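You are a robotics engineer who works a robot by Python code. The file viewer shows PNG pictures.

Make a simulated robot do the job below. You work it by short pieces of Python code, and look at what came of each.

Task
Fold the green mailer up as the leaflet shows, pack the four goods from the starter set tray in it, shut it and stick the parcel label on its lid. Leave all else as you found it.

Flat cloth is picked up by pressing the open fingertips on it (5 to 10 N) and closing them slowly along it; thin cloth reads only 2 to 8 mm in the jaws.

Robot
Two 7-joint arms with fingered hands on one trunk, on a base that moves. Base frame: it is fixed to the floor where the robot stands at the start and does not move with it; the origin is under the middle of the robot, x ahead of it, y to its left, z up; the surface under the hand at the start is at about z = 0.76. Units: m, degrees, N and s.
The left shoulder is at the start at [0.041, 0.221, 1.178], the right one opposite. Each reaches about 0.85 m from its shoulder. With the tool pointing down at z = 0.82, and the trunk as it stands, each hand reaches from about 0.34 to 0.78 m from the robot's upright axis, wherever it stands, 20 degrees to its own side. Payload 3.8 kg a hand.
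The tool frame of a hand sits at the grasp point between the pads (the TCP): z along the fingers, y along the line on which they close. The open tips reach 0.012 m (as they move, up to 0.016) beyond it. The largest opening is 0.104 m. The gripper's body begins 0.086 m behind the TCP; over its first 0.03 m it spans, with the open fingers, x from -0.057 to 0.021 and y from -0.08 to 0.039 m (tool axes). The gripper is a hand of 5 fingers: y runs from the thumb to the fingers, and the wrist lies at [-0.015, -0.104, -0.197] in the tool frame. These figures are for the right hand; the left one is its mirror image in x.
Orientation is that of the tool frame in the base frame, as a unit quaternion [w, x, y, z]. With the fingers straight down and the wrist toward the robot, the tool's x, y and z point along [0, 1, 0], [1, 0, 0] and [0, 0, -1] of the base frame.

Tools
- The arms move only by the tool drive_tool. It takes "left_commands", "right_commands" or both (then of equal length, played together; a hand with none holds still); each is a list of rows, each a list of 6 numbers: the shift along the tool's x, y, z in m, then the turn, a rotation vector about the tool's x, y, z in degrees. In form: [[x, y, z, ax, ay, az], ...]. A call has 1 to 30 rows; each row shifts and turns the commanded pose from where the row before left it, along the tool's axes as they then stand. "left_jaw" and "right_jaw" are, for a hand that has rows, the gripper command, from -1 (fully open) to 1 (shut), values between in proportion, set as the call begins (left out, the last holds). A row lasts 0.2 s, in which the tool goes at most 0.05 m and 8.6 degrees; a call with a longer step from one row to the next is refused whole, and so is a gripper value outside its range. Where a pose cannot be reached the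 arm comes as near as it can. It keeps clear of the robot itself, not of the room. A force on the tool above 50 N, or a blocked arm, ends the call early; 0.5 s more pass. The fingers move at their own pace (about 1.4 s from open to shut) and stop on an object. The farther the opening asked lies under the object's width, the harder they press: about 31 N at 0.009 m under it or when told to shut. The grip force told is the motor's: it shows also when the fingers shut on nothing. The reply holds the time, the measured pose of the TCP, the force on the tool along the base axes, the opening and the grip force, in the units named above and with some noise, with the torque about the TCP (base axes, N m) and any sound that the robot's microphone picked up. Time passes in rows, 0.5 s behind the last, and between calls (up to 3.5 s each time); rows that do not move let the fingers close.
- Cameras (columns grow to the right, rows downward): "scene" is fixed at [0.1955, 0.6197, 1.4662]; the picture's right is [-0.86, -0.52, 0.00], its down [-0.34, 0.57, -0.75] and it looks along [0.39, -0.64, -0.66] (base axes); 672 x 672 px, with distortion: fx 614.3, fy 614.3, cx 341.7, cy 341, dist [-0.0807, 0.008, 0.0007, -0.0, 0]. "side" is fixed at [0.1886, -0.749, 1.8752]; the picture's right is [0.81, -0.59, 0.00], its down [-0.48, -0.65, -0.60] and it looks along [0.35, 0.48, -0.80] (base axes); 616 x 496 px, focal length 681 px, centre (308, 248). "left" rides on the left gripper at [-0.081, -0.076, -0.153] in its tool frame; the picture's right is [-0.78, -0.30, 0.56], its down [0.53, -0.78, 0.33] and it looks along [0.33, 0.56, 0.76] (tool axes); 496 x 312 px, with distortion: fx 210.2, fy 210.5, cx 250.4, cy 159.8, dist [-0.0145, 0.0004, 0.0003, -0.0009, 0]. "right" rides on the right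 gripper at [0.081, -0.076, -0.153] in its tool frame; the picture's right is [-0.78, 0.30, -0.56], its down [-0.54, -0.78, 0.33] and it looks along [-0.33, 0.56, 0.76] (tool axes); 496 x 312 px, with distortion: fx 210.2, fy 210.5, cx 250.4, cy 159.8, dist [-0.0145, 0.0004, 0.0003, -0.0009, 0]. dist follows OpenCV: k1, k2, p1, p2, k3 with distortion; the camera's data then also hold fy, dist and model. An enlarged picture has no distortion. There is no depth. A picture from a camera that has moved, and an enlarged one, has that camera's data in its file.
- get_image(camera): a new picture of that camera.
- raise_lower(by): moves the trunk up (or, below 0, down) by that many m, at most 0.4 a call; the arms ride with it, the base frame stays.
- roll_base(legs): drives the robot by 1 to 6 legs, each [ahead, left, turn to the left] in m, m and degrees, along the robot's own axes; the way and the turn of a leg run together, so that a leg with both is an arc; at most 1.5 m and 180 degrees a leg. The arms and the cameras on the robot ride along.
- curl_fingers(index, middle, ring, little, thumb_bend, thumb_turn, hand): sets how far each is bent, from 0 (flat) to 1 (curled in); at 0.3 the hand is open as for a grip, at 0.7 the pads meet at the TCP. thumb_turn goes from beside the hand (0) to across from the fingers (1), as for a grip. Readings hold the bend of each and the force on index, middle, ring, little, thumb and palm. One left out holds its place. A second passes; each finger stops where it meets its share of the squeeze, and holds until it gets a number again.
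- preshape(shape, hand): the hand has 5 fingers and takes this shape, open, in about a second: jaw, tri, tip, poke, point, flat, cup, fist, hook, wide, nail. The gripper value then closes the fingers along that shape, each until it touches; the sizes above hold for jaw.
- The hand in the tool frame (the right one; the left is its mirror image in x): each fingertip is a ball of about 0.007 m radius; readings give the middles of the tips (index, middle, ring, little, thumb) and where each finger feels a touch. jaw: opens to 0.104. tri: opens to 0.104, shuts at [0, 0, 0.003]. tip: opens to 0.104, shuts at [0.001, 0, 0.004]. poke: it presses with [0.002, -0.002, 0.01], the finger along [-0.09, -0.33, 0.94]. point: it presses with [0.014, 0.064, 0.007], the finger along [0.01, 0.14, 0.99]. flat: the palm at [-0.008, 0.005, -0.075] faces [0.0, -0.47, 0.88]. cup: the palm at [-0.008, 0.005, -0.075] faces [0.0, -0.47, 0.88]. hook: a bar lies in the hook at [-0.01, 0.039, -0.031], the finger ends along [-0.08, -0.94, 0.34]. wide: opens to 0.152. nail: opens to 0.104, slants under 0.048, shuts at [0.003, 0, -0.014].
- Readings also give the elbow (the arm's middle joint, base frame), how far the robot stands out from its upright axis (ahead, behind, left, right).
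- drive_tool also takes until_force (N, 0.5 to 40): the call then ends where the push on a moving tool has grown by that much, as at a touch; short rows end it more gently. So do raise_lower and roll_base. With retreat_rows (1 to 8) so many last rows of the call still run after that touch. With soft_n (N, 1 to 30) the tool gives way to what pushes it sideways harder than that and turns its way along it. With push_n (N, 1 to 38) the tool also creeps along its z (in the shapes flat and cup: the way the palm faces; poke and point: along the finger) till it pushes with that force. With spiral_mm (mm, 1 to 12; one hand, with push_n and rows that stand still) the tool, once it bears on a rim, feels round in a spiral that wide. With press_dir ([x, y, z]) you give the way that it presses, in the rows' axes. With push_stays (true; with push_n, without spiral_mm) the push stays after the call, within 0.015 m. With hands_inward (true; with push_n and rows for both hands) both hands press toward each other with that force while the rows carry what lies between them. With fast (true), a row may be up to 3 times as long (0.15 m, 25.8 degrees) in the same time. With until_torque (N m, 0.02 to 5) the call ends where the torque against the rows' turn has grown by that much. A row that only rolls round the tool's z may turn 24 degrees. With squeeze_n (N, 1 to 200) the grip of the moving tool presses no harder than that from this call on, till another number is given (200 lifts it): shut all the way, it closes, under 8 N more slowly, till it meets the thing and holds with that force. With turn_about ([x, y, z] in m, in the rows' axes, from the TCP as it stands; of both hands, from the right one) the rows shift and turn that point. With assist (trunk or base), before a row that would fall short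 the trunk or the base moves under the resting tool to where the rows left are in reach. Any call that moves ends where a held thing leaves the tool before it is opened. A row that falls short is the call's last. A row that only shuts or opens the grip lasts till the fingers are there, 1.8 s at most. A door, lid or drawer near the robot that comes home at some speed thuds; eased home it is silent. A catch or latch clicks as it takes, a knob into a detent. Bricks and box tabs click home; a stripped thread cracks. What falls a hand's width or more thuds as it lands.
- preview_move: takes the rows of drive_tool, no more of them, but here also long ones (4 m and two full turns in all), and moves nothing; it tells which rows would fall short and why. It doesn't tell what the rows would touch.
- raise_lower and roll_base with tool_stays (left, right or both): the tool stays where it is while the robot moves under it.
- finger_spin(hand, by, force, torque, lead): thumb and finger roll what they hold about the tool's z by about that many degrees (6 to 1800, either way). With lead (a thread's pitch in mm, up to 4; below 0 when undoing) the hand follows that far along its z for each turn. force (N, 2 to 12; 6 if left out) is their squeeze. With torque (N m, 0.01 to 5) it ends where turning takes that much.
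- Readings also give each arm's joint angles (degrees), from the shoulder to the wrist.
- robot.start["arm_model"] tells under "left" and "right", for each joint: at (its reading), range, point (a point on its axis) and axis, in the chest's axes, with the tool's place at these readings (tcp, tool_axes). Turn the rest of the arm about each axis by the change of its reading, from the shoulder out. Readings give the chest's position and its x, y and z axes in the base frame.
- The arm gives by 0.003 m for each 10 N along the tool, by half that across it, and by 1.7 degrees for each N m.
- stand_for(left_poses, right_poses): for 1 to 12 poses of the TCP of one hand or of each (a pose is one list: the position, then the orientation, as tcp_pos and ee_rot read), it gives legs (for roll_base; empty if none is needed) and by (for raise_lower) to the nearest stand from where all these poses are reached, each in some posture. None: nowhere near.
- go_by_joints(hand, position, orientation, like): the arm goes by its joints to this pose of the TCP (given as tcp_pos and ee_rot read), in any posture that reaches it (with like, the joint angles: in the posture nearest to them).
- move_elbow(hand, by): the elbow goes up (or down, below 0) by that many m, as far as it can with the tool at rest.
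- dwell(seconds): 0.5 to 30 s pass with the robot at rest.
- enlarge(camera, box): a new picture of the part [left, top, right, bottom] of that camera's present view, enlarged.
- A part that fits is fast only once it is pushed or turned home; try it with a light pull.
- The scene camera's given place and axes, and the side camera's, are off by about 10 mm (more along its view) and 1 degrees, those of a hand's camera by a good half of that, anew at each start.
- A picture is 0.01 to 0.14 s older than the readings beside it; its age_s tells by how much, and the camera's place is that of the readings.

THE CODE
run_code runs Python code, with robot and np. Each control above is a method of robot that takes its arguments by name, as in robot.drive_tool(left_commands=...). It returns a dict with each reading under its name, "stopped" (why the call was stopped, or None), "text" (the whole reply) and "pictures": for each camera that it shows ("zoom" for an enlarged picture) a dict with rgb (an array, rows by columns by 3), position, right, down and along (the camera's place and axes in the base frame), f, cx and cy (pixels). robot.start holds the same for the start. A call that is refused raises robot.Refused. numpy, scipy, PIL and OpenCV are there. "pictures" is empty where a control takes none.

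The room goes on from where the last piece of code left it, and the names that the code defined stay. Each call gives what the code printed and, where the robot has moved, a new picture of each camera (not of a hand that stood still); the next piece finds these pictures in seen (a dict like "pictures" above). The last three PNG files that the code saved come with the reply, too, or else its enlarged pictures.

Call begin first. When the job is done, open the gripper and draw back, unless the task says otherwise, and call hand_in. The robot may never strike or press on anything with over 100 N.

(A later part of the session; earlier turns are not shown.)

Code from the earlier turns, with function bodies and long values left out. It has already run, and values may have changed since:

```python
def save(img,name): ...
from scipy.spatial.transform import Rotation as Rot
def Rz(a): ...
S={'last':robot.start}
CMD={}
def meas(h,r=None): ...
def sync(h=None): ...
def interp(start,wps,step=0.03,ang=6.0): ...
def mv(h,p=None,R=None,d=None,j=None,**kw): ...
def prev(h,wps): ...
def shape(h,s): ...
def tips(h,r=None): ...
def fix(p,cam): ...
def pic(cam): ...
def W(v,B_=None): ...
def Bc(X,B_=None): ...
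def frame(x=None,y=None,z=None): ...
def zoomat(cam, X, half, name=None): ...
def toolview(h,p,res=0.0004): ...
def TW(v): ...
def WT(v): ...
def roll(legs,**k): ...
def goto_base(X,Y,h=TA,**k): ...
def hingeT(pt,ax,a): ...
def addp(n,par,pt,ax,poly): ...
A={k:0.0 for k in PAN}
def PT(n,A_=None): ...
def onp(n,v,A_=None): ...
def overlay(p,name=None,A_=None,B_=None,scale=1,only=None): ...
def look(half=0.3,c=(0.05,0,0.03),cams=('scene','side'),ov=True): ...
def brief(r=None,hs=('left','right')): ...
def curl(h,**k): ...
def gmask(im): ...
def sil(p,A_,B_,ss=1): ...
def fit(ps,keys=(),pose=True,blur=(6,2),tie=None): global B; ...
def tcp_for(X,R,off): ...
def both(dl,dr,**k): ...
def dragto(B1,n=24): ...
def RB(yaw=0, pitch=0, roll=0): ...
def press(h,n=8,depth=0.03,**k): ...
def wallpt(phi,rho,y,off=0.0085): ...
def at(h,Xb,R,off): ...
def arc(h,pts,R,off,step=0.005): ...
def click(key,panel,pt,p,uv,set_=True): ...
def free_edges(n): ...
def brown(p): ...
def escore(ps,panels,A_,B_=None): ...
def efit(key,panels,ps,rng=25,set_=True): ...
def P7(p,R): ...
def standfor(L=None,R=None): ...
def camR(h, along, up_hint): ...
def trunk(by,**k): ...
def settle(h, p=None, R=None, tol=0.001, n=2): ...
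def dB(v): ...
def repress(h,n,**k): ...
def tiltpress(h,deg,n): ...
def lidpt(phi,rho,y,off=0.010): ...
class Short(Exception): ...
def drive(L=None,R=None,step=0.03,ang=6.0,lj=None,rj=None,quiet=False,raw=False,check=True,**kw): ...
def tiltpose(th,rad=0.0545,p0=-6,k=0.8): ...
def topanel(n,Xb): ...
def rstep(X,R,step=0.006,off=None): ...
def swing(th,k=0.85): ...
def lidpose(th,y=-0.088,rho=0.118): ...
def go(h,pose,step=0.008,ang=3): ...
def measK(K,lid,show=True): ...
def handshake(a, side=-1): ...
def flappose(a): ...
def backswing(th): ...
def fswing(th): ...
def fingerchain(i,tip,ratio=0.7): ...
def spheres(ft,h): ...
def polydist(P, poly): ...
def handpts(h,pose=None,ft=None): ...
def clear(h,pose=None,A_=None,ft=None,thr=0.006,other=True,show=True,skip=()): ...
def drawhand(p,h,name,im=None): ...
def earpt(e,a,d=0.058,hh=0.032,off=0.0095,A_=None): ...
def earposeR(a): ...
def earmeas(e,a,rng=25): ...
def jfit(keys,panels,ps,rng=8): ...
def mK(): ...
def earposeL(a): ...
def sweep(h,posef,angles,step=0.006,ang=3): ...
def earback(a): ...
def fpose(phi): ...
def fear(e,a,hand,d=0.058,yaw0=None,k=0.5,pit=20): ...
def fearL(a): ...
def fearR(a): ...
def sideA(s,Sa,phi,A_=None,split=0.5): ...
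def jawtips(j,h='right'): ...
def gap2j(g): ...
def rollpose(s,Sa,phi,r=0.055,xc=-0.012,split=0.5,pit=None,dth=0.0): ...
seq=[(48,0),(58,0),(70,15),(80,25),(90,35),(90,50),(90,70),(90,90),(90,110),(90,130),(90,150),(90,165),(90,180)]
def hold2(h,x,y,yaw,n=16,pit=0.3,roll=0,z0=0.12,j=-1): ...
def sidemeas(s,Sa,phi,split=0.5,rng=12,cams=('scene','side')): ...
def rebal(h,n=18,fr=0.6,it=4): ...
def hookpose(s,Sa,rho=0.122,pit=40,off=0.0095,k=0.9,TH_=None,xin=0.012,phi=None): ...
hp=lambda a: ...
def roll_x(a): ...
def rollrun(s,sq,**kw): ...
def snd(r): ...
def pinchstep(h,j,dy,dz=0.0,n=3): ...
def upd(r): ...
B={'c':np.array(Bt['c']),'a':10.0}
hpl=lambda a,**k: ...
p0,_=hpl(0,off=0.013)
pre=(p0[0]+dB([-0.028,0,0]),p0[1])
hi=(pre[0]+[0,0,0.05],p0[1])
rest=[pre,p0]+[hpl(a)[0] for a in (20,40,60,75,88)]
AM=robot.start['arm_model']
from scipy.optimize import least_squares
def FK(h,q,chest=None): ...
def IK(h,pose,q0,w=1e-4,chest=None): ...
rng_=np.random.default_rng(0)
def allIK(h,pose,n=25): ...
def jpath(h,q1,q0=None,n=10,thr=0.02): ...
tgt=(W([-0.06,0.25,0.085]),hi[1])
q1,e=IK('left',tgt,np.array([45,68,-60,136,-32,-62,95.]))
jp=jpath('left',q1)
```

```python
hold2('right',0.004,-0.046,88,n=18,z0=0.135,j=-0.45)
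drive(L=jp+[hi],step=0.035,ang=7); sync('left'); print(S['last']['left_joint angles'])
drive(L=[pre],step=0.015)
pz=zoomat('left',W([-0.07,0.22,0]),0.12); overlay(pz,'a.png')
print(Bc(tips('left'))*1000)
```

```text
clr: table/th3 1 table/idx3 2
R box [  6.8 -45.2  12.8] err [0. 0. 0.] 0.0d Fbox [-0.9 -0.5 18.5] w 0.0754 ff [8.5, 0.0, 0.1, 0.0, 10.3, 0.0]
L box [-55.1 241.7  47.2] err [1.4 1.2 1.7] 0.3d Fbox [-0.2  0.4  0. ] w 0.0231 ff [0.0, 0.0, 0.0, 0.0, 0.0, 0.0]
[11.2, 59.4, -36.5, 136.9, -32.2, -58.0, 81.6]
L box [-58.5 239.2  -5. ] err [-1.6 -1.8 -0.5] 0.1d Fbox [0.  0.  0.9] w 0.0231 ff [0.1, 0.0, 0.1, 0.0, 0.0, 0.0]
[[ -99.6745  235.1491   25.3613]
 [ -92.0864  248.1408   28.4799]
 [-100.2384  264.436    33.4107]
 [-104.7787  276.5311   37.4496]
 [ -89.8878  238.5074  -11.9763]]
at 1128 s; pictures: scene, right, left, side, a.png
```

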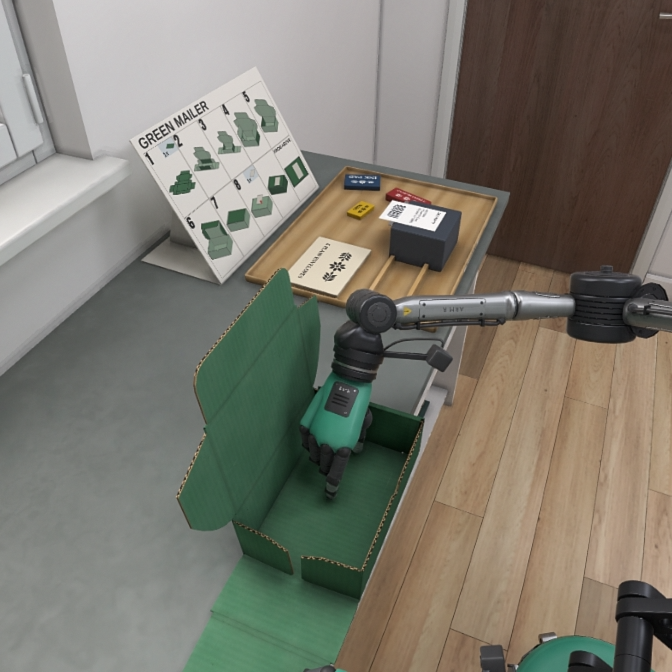

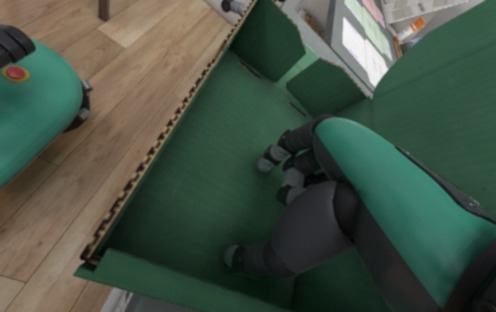

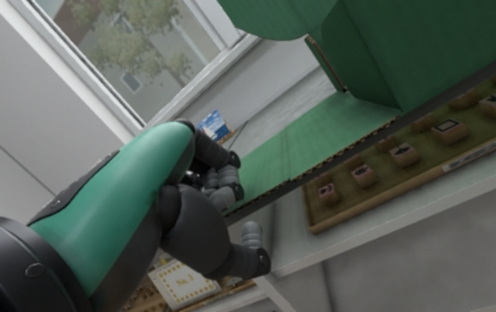

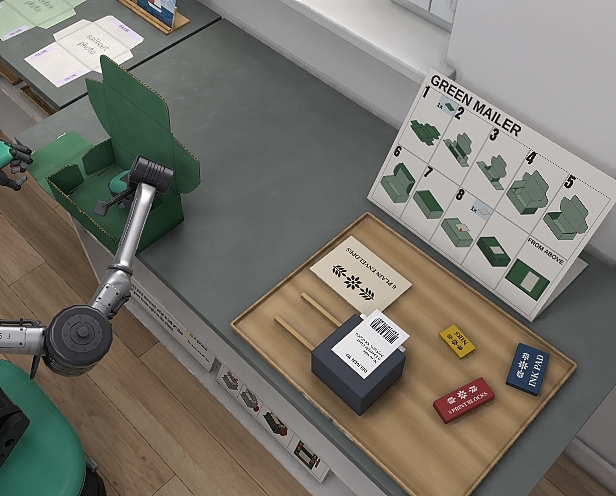

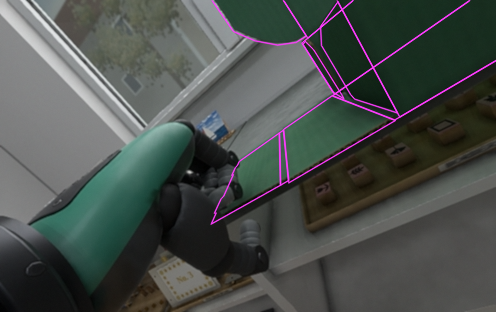

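```python
sync('left')
drive(L=[p0],step=0.005,until_force=4)
sweep('left',hpl,[0,6,14,24,34,44]); rebal('right')
sweep('left',hpl,[54,64,74,82,88,90.5])
Ls=[zoomat(c_,W([0,0.12,0.08]),0.13) for c_ in ('scene','side')]
A.update(sideA('L',90,4)); overlay(Ls[0],'a.png'); overlay(Ls[1],'b.png')
```

```text
L box [-27.6 242.   -3.7] err [0.8 1.4 0.8] 0.2d Fbox [ 0.1  0.9 -0.7] w 0.0231 ff [0.0, 0.0, 0.0, 0.0, 0.0, 0.0]
0 [0.0, 0.0, 0.0, 0.0, 0.0, 0.0] [ 0.1  0.1 -0.8] err [ 0.7  2.2 -2.1] hold [6.8, 0.0, 0.0, 0.1, 10.6, 0.0]  
6 [0.0, 0.1, 0.1, 0.0, 0.5, 0.0] [ 0.2 -0.  -1.3] err [ 0.3  1.6 -0.8] hold [6.7, 0.0, 0.0, 0.0, 10.5, 0.0]  
14 [0.0, 0.1, 0.1, 0.0, 0.9, 0.0] [-0.2  0.3 -0.4] err [0.7 0.1 0.5] hold [7.4, 0.0, 0.0, 0.0, 9.9, 0.1]  
24 [0.0, 0.0, 0.1, 0.0, 1.2, 0.1] [ 0.6 -0.1 -1.7] err [ 1.2  1.2 -1.5] hold [6.7, 0.0, 0.1, 0.0, 10.7, 0.1]  
34 [0.0, 0.0, 0.1, 0.1, 1.1, 0.1] [ 0.   1.5 -1.1] err [-1.2  2.4 -2.6] hold [6.8, 0.0, 0.0, 0.0, 10.0, 0.1]  
44 [0.1, 0.0, 0.0, 0.1, 1.2, 0.0] [0.2 1.7 0.7] err [ 1.6  1.5 -0.4] hold [7.1, 0.0, 0.1, 0.0, 10.2, 0.0]  
rebal [11.5, 0.1, 0.0, 0.0, 6.3, 0.0]
54 [0.1, 0.0, 0.0, 0.1, 1.1, 0.0] [ 0.5  1.5 -1. ] err [ 1.2  1.  -1.6] hold [11.5, 0.0, 0.0, 0.1, 5.7, 0.0]  
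64 [0.0, 0.1, 0.0, 0.0, 0.9, 0.0] [-0.1  1.6  0.1] err [ 1.9  1.9 -1.4] hold [11.4, 0.1, 0.1, 0.1, 5.9, 0.0]  
74 [0.0, 0.0, 0.1, 0.0, 1.1, 0.0] [-0.2  1.  -0.2] err [ 1.   1.5 -0.8] hold [11.4, 0.1, 0.1, 0.1, 6.1, 0.0]  
82 [0.1, 0.0, 0.0, 0.0, 0.8, 0.1] [-0.1  0.5 -0.6] err [ 1.3  1.6 -0.6] hold [11.5, 0.0, 0.0, 0.0, 5.4, 0.1]  
88 [0.1, 0.1, 0.0, 0.1, 0.9, 0.0] [-0.1  0.6 -0.4] err [ 0.8  1.3 -1.5] hold [10.8, 0.0, 0.1, 0.1, 6.5, 0.0]  
90.5 [0.0, 0.0, 0.1, 0.0, 0.9, 0.1] [-0.3 -0.3  0.2] err [ 1.4  1.1 -1. ] hold [11.5, 0.0, 0.1, 0.1, 5.6, 0.0]
at 1146 s; pictures: scene, left, side, a.png, b.png
```

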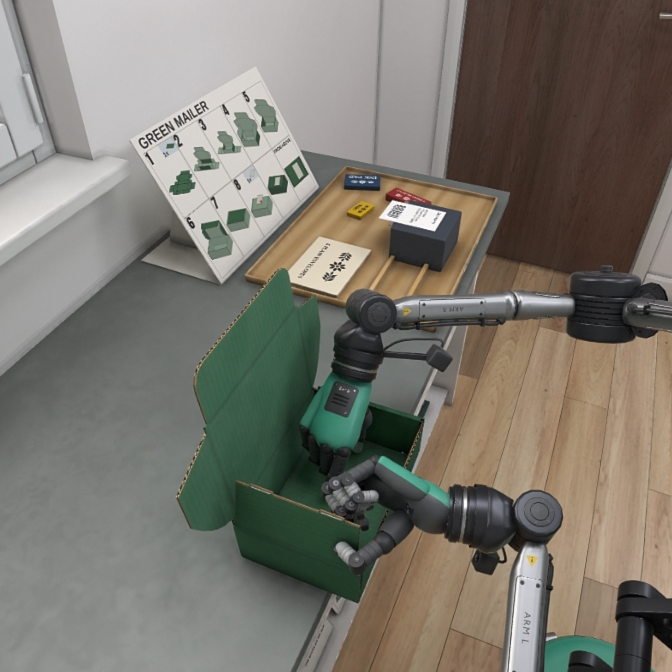

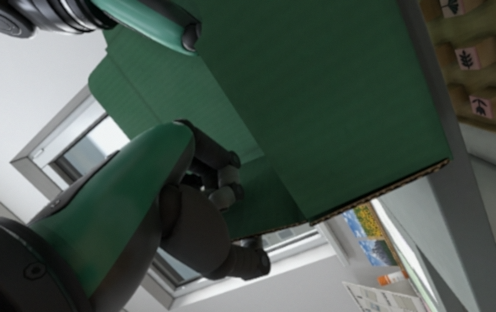

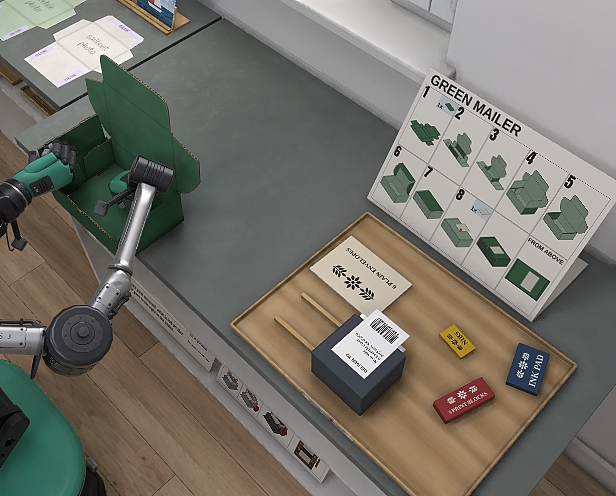

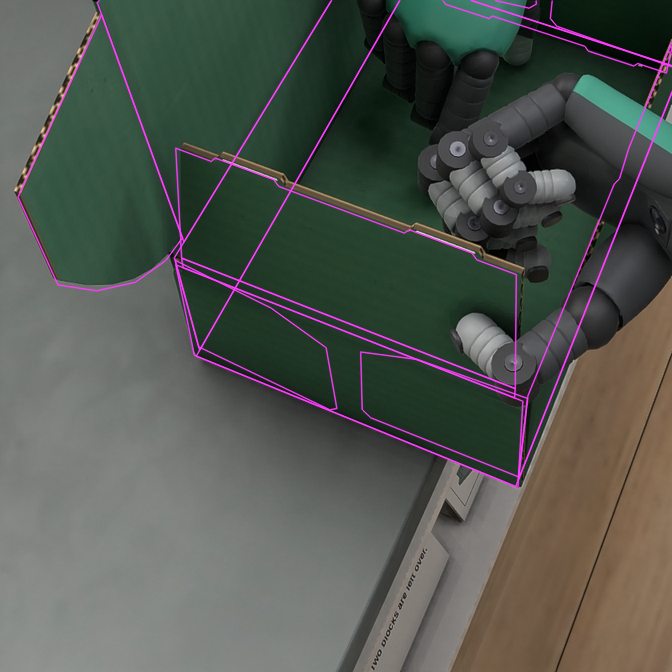

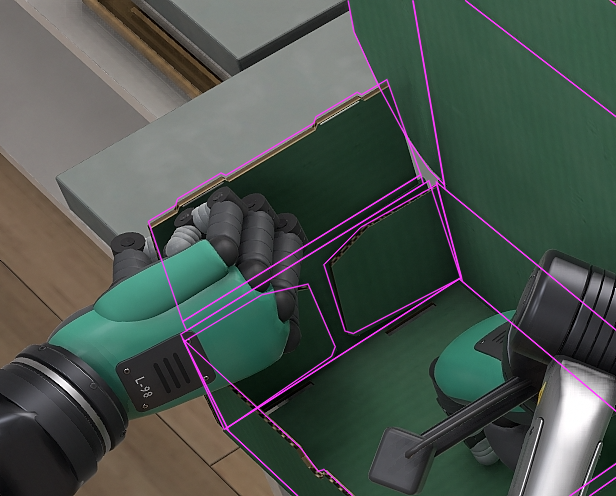

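```python
sweep('left',hpl,[80,70,62,56,52])
mv('left',d=dB([-0.028,0,0]),step=0.008)
Ls=sidemeas('L',56,1,rng=8)
A.update(sideA('L',56,2))
pa,A_,j,ft=rollpose('L',56,2); app=(pa[0]+dB([0,0.018,0.004]),pa[1])
R0=CMD['left'][1]
w=[(W([-0.088,0.194,0.092]),R0),(W([-0.092,0.235,0.045]),roll_x(25)@RB(0,48)),(W([-0.08,0.30,0.045]),RB(-35,50)),(W([-0.06,0.305,0.075]),RB(-70,52)),(W([-0.05,0.285,0.095]),pa[1])]
path=interp(CMD['left'],w,0.03,10)
for q in path:
    s_=clear('left',q,thr=0.008,show=False)
    if s_: print(np.round(Bc(q[0]),3),s_)
print(prev('left',path+[app]+[rollpose('L',a,ph)[0] for a,ph in seq[1:]])[:300])
```

```text
80 [0.0, 0.0, 0.0, 0.0, 0.5, 0.1] [ 0.2  0.6 -0.8] err [ 1.9  1.6 -0.4] hold [10.8, 0.0, 0.0, 0.1, 6.4, 0.1]  
70 [0.0, 0.0, 0.0, 0.1, 0.6, 0.0] [-0.1  0.1  0.3] err [ 1.   1.6 -1.1] hold [10.9, 0.0, 0.0, 0.0, 6.8, 0.0]  
62 [0.0, 0.1, 0.0, 0.1, 0.2, 0.0] [-0.3 -0.3 -0.7] err [1.2 1.6 0.3] hold [10.4, 0.1, 0.1, 0.1, 7.5, 0.0]  
56 [0.1, 0.0, 0.1, 0.0, 0.1, 0.0] [-0.1 -1.  -0.2] err [1.8 1.5 0.4] hold [11.7, 0.0, 0.0, 0.0, 5.6, 0.1]  
52 [0.0, 0.0, 0.0, 0.1, 0.1, 0.1] [-0.5 -0.1 -0.5] err [-0.6  1.8 -1.2] hold [11.2, 0.0, 0.0, 0.0, 6.0, 0.1]  
L box [-56.  194.1  99.1] err [ 0.6  0.6 -0. ] 0.1d Fbox [-0.1  0.2  0.4] w 0.0232 ff [0.0, 0.1, 0.1, 0.0, 0.0, 0.1]
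SL = 48.0 per view [62.5 48. ] [0.   0.07]
{'PL': 8.8, 'IL': 6.5} 0.53
[-0.089  0.208  0.076] IL/mid1 7 IL/mid2 7
every row is in reach
left fingertips at the last pose, as now bent (base frame): [[0.399, 0.343, 0.837], [0.413, 0.337, 0.834], [0.429, 0.342, 0.843], [0.44, 0.344, 0.849], [0.399, 0.363, 0.805]]
at 1152 s; pictures: scene, left, side, a.png, b.png
```

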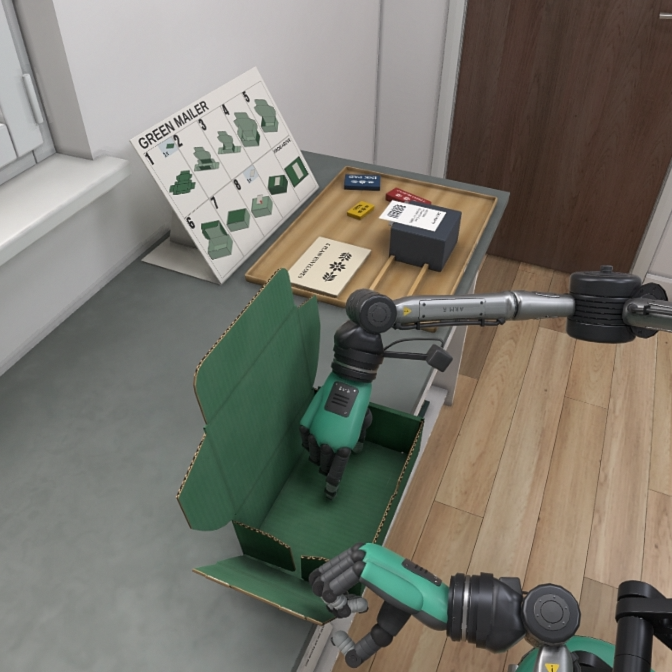

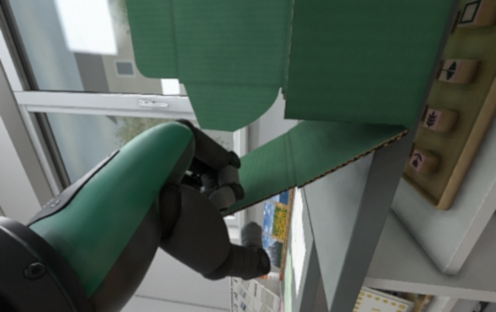

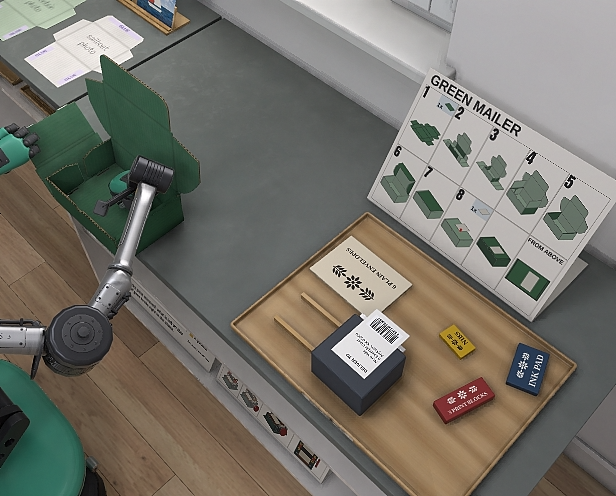

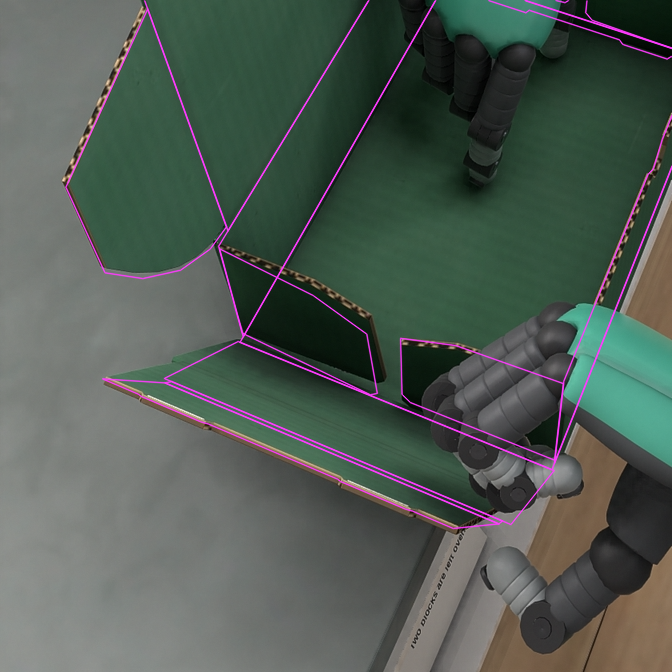

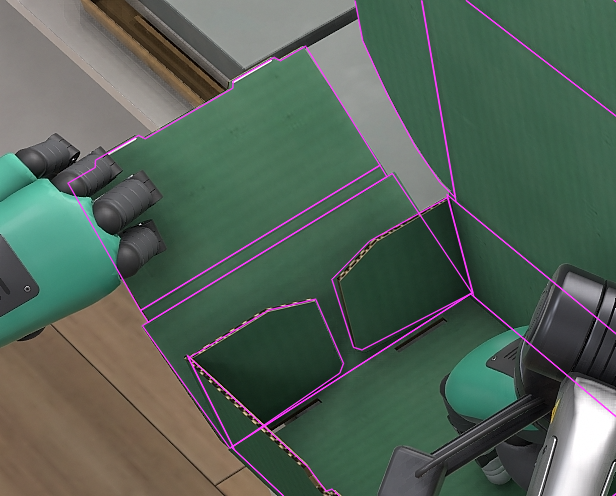

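```python
A['KeL']=90;A['FeL']=90;A['KeR']=90;A['FeR']=90
drive(L=w,step=0.025,ang=6); sync('left')
shape('left','jaw')
r=upd(robot.drive_tool(left_commands=[[0]*6]*2,left_jaw=-1,squeeze_n=20))
drive(L=[app],step=0.012)
rollrun('L',[(58,2),(70,2),(80,3),(90,4),(90,15),(90,28),(90,40),(90,48),(90,56),(90,64),(90,72),(90,81),(90,90),(90,100)])
A.update(sideA('L',90,100))
Ls=[zoomat(c,W([0,0.1,0.06]),0.12) for c in ('scene','side')]
overlay(Ls[0],'a.png'); overlay(Ls[1],'b.png')
pr=zoomat('right',W([-0.02,0.09,0.05]),0.1); overlay(pr,'c.png')
print(Bc(tips('left'))*1000)
```

```text
L box [-49.4 285.3  94. ] err [ 0.6  0.4 -1. ] 0.3d Fbox [ 0.2 -0.2  0.2] w 0.0232 ff [0.0, 0.0, 0.0, 0.1, 0.0, 0.0]
left jaw bend [0.34, 0.36, 0.35, 0.39, 0.15, 0.98] tips [[-0.006, 0.0529, 0.0032], [0.0114, 0.0507, 0.0042], [0.0279, 0.0525, 0.0025], [0.0447, 0.0487, -0.0151], [-0.0011, -0.0586, 0.0016]]
L box [-13.  256.6  71. ] err [-1.  -0.1  0.2] 0.1d Fbox [ 0.   0.1 -0.2] w 0.1031 ff [0.0, 0.1, 0.0, 0.0, 0.1, 0.1]
58 2 j-1.00 w 0.1031 [0.0, 0.2, 0.1, 0.1, 0.0, 0.0] [-0.2  0.1  1.3] hold [11.3, 6.1]  
70 2 j-1.00 w 0.1031 [0.0, 0.3, 0.0, 0.0, 0.1, 0.1] [0.2 1.  0.6] hold [11.1, 6.1]  
80 3 j-1.00 w 0.1031 [0.0, 0.4, 0.0, 0.0, 0.1, 0.1] [-0.1  0.7 -0.5] hold [11.6, 5.5]  
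90 4 j-1.00 w 0.1019 [0.1, 0.6, 0.1, 0.0, 0.0, 0.1] [ 0.4  0.8 -0.9] hold [11.2, 6.0]  
90 15 j-1.00 w 0.103 [0.0, 0.8, 0.1, 0.0, 0.0, 0.1] [ 0.3  0.9 -0.6] hold [11.5, 5.8]  
90 28 j-1.00 w 0.1026 [0.0, 1.9, 0.0, 0.0, 0.1, 0.0] [0.3 1.9 0.2] hold [11.5, 5.4]  
90 40 j-1.00 w 0.103 [0.1, 1.7, 0.0, 0.0, 0.1, 0.0] [-0.1  1.1  0.7] hold [10.9, 5.9]  
90 48 j-0.85 w 0.0943 [0.0, 2.0, 0.1, 0.0, 0.1, 0.0] [0.7 1.9 0.8] hold [11.8, 5.8]  
90 56 j-0.70 w 0.0876 [0.0, 1.8, 0.0, 0.1, 0.0, 0.0] [-0.2  2.   1.3] hold [11.1, 6.3]  
90 64 j-0.55 w 0.0782 [0.2, 1.5, 0.0, 0.0, 0.0, 0.0] [0.1 1.7 1. ] hold [10.7, 6.6]  
90 72 j-0.24 w 0.055 [2.4, 0.0, 0.0, 0.1, 4.8, 0.0] [ 0.   4.7 -0.8] hold [12.3, 4.9]  
90 81 j-0.26 w 0.0673 [0.0, 1.8, 0.0, 0.1, 0.1, 0.0] [-0.9  0.3  1.4] hold [11.2, 6.0]  
90 90 j-0.25 w 0.0673 [0.2, 1.8, 0.0, 0.0, 0.1, 0.0] [-0.3  0.8  1.9] hold [11.2, 5.9]  
90 100 j-0.21 w 0.0646 [0.0, 1.3, 0.0, 0.0, 0.0, 0.0] [0.1 0.8 1.1] hold [10.2, 7.1]  
[[-18.0028  59.3843  86.0446]
 [ -0.1112  61.0982  85.0384]
 [ 16.6894  61.5052  88.5235]
 [ 30.9827  64.7102 100.9705]
 [-11.9585 131.686   52.4389]]
at 1177 s; pictures: scene, left, side, a.png, b.png, c.png
```

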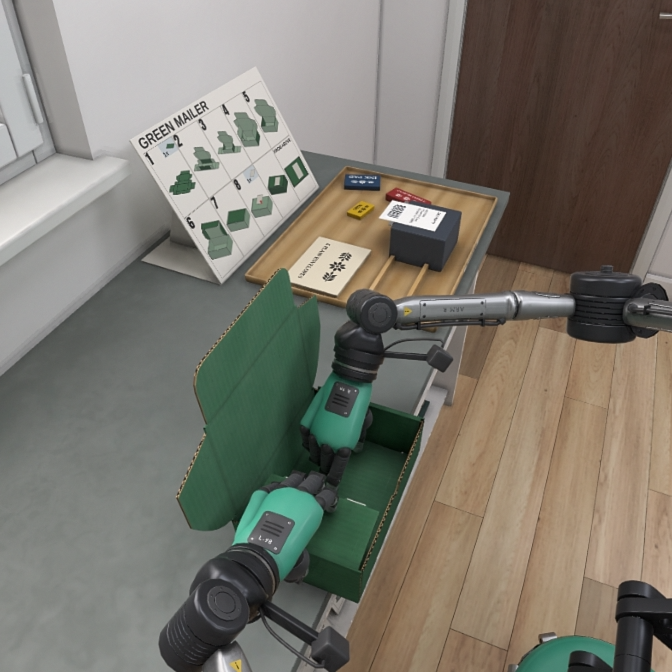

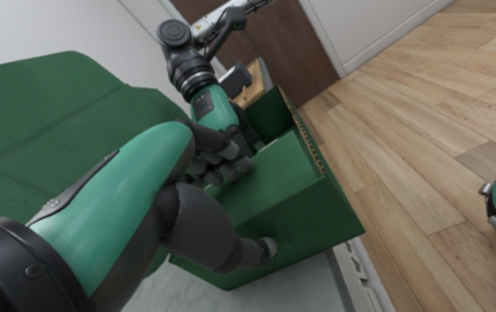

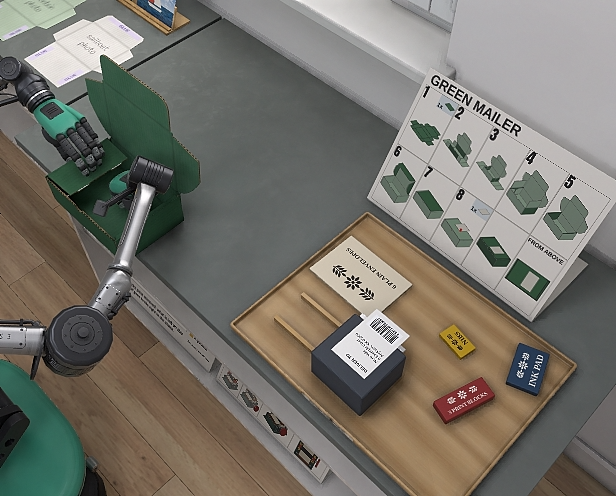

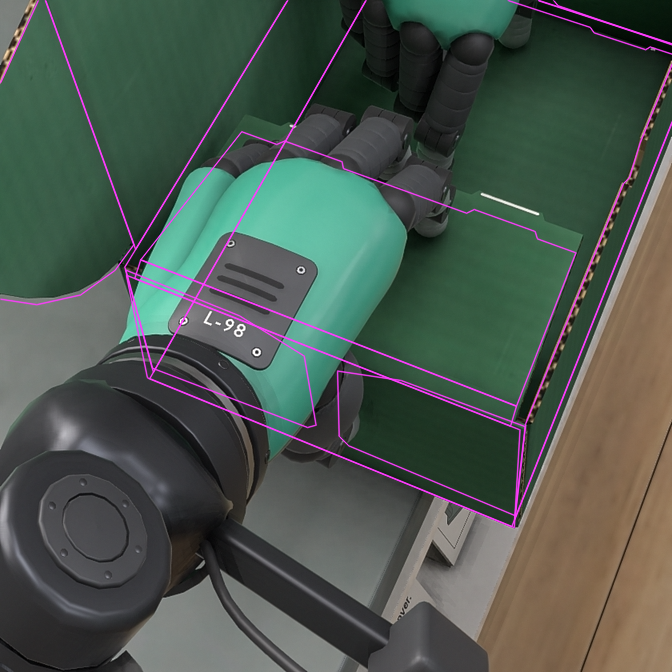

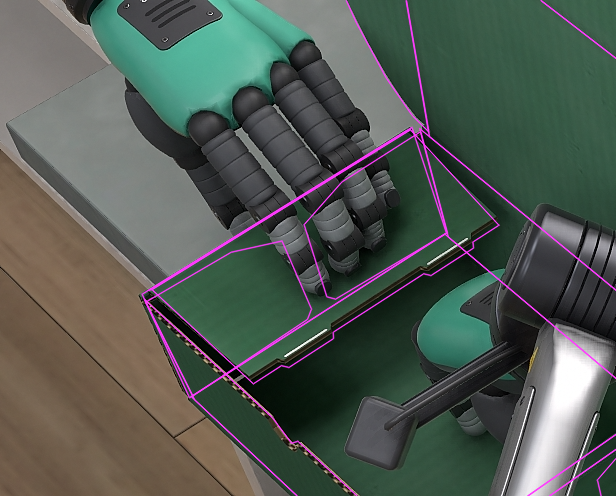

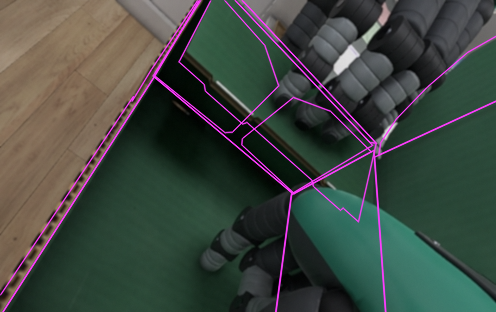

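```python
rollrun('L',[(90,110),(90,120)],dth=-0.002)
rollrun('L',[(90,130),(90,140)],dth=-0.001)
rollrun('L',[(90,150),(90,158)],dth=0.001)
def pinchclose(h,js):
    sg=1 if h=='left' else -1
    jprev=js[0]
    for j in js[1:]:
        F=(np.array(S['last'][h+'_force'])@Rz(B['a']))[1]
        dy=sg*(j-jprev)*0.024+np.clip(F*0.00025,-0.002,0.002)
        r=pinchstep(h,j,dy,-0.0005); jprev=j
pinchclose('left',[0.41,0.52,0.62,0.72,0.82])
Ls=[zoomat('side',W([0,0.1,0.03]),0.1)]
save(Ls[0]['rgb'],'a.png')
pr=zoomat('right',W([-0.03,0.11,0.02]),0.07); save(pr['rgb'],'c.png')
```

```text
90 110 j-0.10 w 0.0565 [0.0, 1.2, 0.0, 0.0, 0.0, 0.0] [-0.6  0.1  0.5] hold [9.5, 7.8]  
90 120 j-0.01 w 0.0504 [0.8, 1.1, 0.0, 0.0, 3.6, 0.1] [-1.3  1.9  2.6] hold [11.5, 5.6]  
90 130 j0.07 w 0.0483 [0.4, 0.5, 1.1, 0.1, 0.3, 0.1] [ 1.  -0.3  1.9] hold [10.7, 6.5]  
90 140 j0.19 w 0.0426 [1.5, 0.4, 0.3, 0.1, 4.3, 0.0] [-0.6  2.4  3.4] hold [11.5, 5.7]  
90 150 j0.29 w 0.0351 [1.5, 0.2, 0.4, 0.0, 1.8, 0.1] [0.6 0.1 2.6] hold [11.0, 6.4]  
90 158 j0.41 w 0.0299 [2.0, 0.2, 0.0, 0.0, 7.6, 0.0] [0.5 4.7 5.2] hold [11.2, 5.6]  
j 0.52 w 0.0248 [1.2, 0.2, 0.4, 0.0, 2.0, 0.0] [-0.6  0.1  2.7] idx [89.6 34.5] th [126.7  36.4] hold [10.6, 6.4]  
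j 0.62 w 0.0215 [4.3, 2.1, 0.9, 0.0, 5.3, 0.0] [ 1.4 -1.7  2.8] idx [92.3 34.5] th [126.4  35. ] hold [10.5, 6.9]  
j 0.72 w 0.0191 [10.1, 5.3, 2.8, 0.0, 12.3, 0.1] [ 1.8 -5.2  3.8] idx [94.4 34.3] th [126.8  35.9] hold [9.8, 7.4]  
j 0.82 w 0.0191 [12.2, 6.3, 3.3, 0.0, 14.2, 0.0] [ 2.8 -7.4  3. ] idx [94.9 34.3] th [127.2  35.9] hold [9.9, 7.5]
at 1189 s; pictures: scene, left, side, a.png, c.png
```

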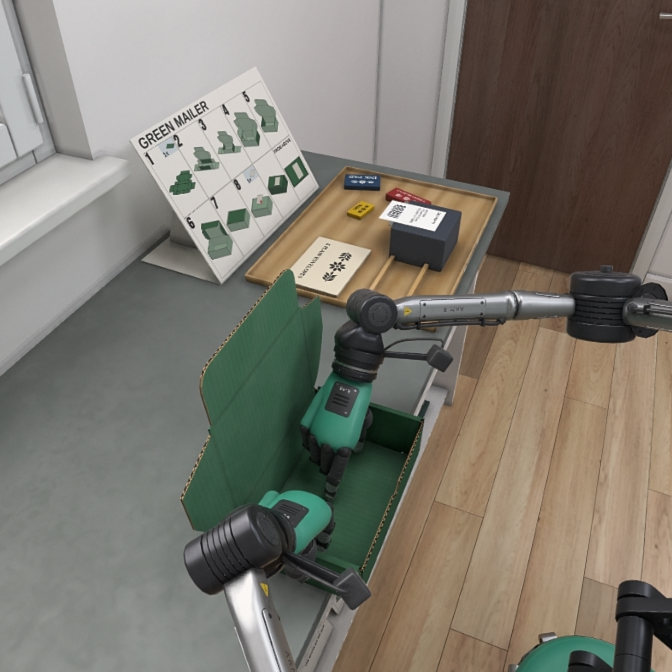

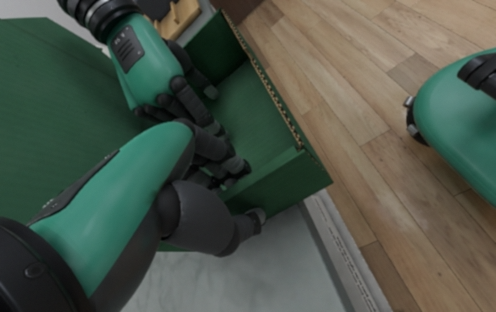

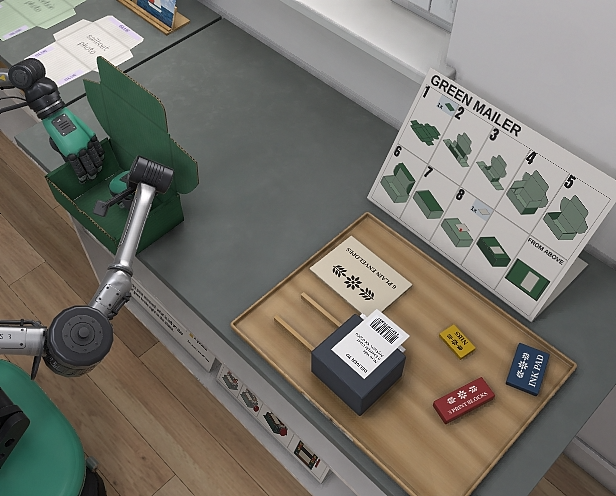

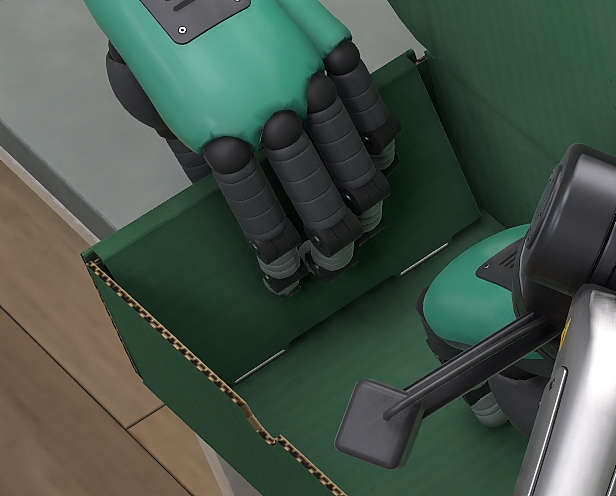

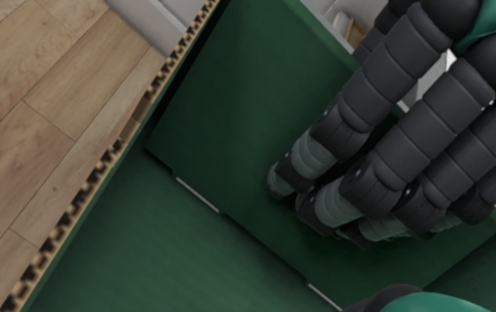

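```python
r=pinchstep('left',0.5,-0.004,0.0)
r=pinchstep('left',0.45,-0.001,-0.012,n=4)
pinchclose('left',[0.45,0.55,0.63,0.70])
Ls=[zoomat('side',W([0,0.1,0.03]),0.1)]
save(Ls[0]['rgb'],'a.png')
pr=zoomat('right',W([-0.03,0.11,0.02]),0.07); save(pr['rgb'],'c.png')
```

```text
j 0.5 w 0.0252 [0.5, 0.3, 0.2, 0.0, 0.2, 0.1] [-0.5 -0.7  1.4] idx [89.3 32.8] th [128.5  33. ] hold [10.9, 6.1]  
j 0.45 w 0.0296 [0.4, 0.8, 0.1, 0.1, 0.3, 0.1] [ 0.  -1.   0.7] idx [86.1 21.5] th [127.3  21.4] hold [10.5, 6.6]  
j 0.55 w 0.0251 [3.8, 2.7, 2.4, 0.1, 5.1, 0.0] [ 0.7 -4.3  1.4] idx [91.1 18.9] th [127.3  21.3] hold [10.2, 7.0]  
j 0.63 w 0.0227 [6.4, 3.8, 1.7, 0.0, 11.6, 0.0] [ 0.3 -0.   1.2] idx [93.8 21.1] th [125.4  21.6] hold [10.7, 6.5]  
j 0.7 w 0.0209 [7.8, 5.6, 1.5, 0.1, 14.3, 0.0] [ 0.4 -0.4  3. ] idx [96.5 20.3] th [125.2  21.1] hold [10.4, 6.6]
at 1196 s; pictures: scene, left, side, a.png, c.png
```

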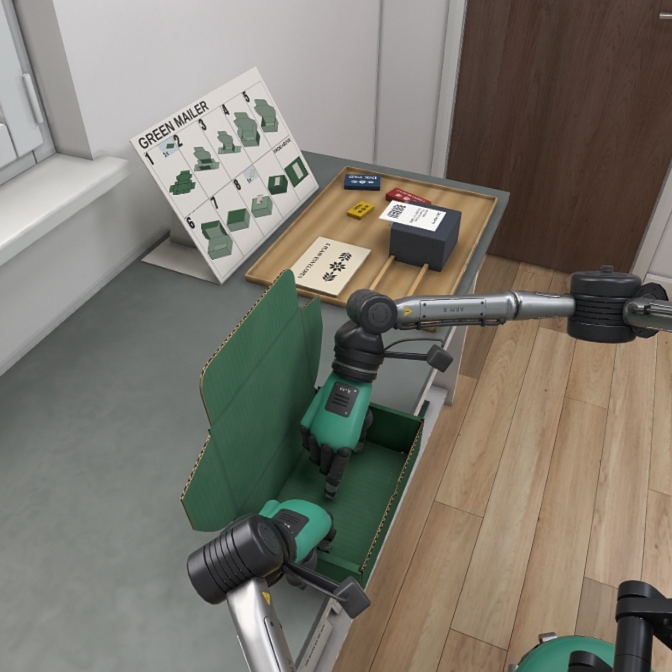

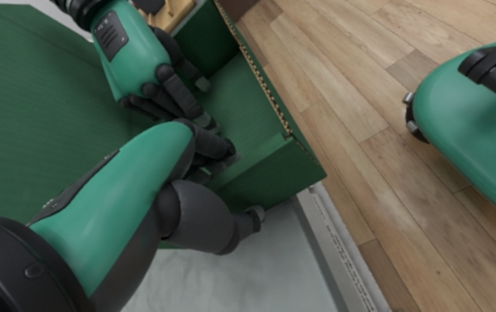

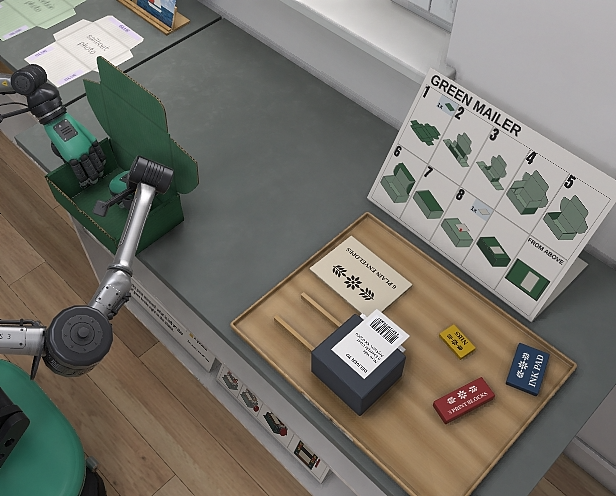

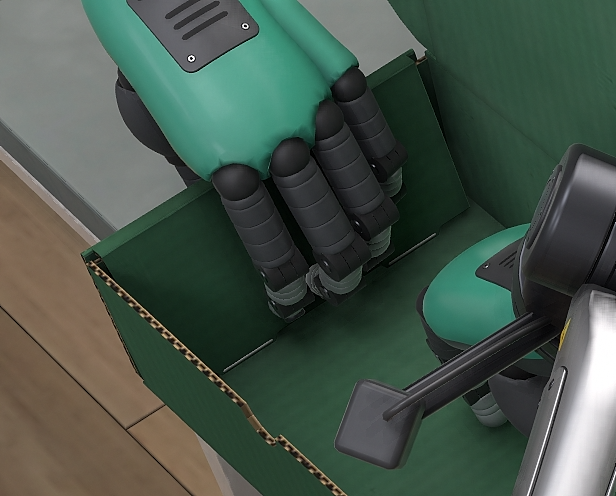

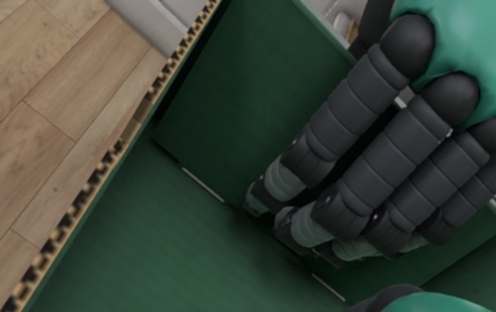

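```python
r=pinchstep('left',0.78,0.0018,0.001)
r=pinchstep('left',0.86,0.0015,0.0005)
r=pinchstep('left',0.94,0.001,0.0)
Ls=[zoomat('side',W([0,0.1,0.03]),0.1)]
save(Ls[0]['rgb'],'a.png')
pr=zoomat('right',W([-0.03,0.11,0.02]),0.07); save(pr['rgb'],'c.png')
```

```text
j 0.78 w 0.0213 [7.5, 4.7, 2.6, 0.0, 12.3, 0.0] [ 2.7 -2.1  0.5] idx [97.3 20.4] th [124.3  21.7] hold [10.7, 6.9]  
j 0.86 w 0.0203 [7.8, 4.5, 2.3, 0.0, 11.2, 0.1] [ 0.8 -3.5 -0.5] idx [101.6  18.3] th [126.1  19.7] hold [10.5, 6.9]  
j 0.94 w 0.0165 [6.1, 2.8, 1.7, 0.1, 11.0, 0.0] [-0.8  0.4  0.6] idx [104.5  19.1] th [125.3  21.3] hold [11.0, 6.5]
at 1200 s; pictures: scene, left, side, a.png, c.png
```

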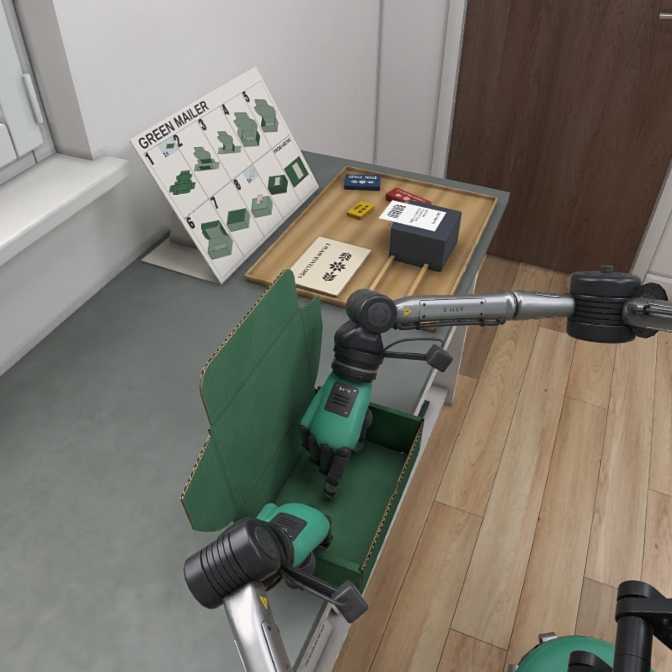

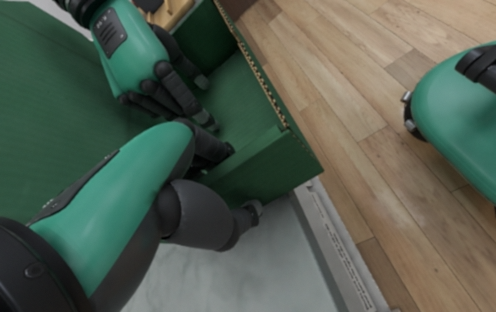

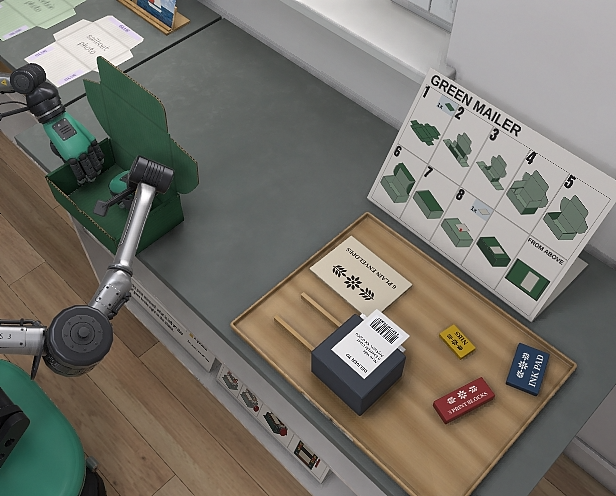

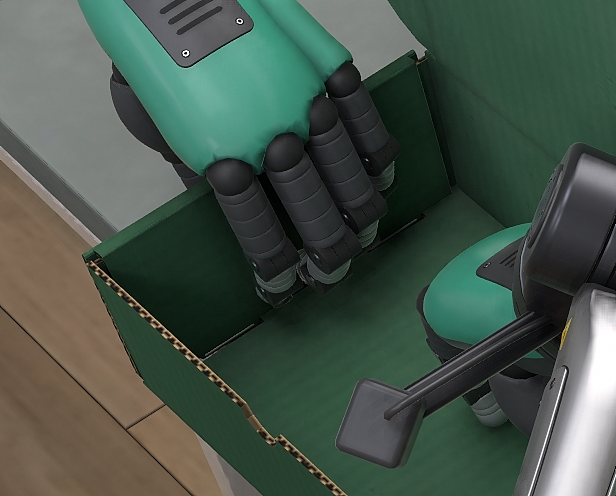

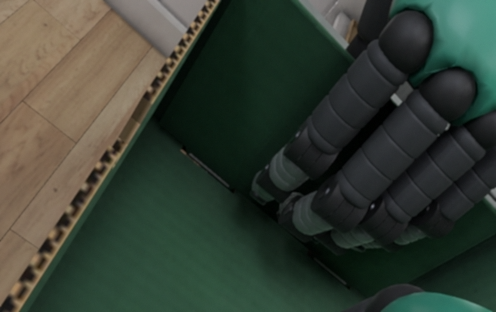

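```python
r=pinchstep('left',1.0,0.0005,-0.001)
r=pinchstep('left',0.7,0.0,0.0)
r=pinchstep('left',0.4,0.0,0.0)
def tabsL(name):
    a=zoomat('side',W([-0.035,0.11,0.004]),0.045); b=zoomat('side',W([0.04,0.11,0.004]),0.045)
    save(np.hstack([a['rgb'],b['rgb']]),name)
tabsL('a.png')
print(S['last']['left_finger forces'])
```

```text
j 1.0 w 0.0129 [7.3, 4.1, 1.8, 1.2, 13.6, 0.1] [-0.3 -0.5  0.6] idx [106.2  19.5] th [125.   21.3] hold [10.8, 6.8]  
   [note] ['heard: click, click']
j 0.7 w 0.0161 [0.6, 0.7, 0.2, 0.2, 1.0, 0.0] [ 0.4 -1.  -0.5] idx [104.8  20. ] th [127.1  21.6] hold [10.8, 6.7]  ['heard: click, click']
   [note] ['heard: click, click']
j 0.4 w 0.0327 [0.0, 0.0, 0.1, 0.0, 0.0, 0.0] [ 0.4 -0.2 -0.2] idx [97.3 19.3] th [143.6  19.5] hold [10.7, 6.8]  ['heard: click, click']
[0.0, 0.0, 0.1, 0.0, 0.0, 0.0]
at 1205 s; pictures: scene, left, side, a.png
```

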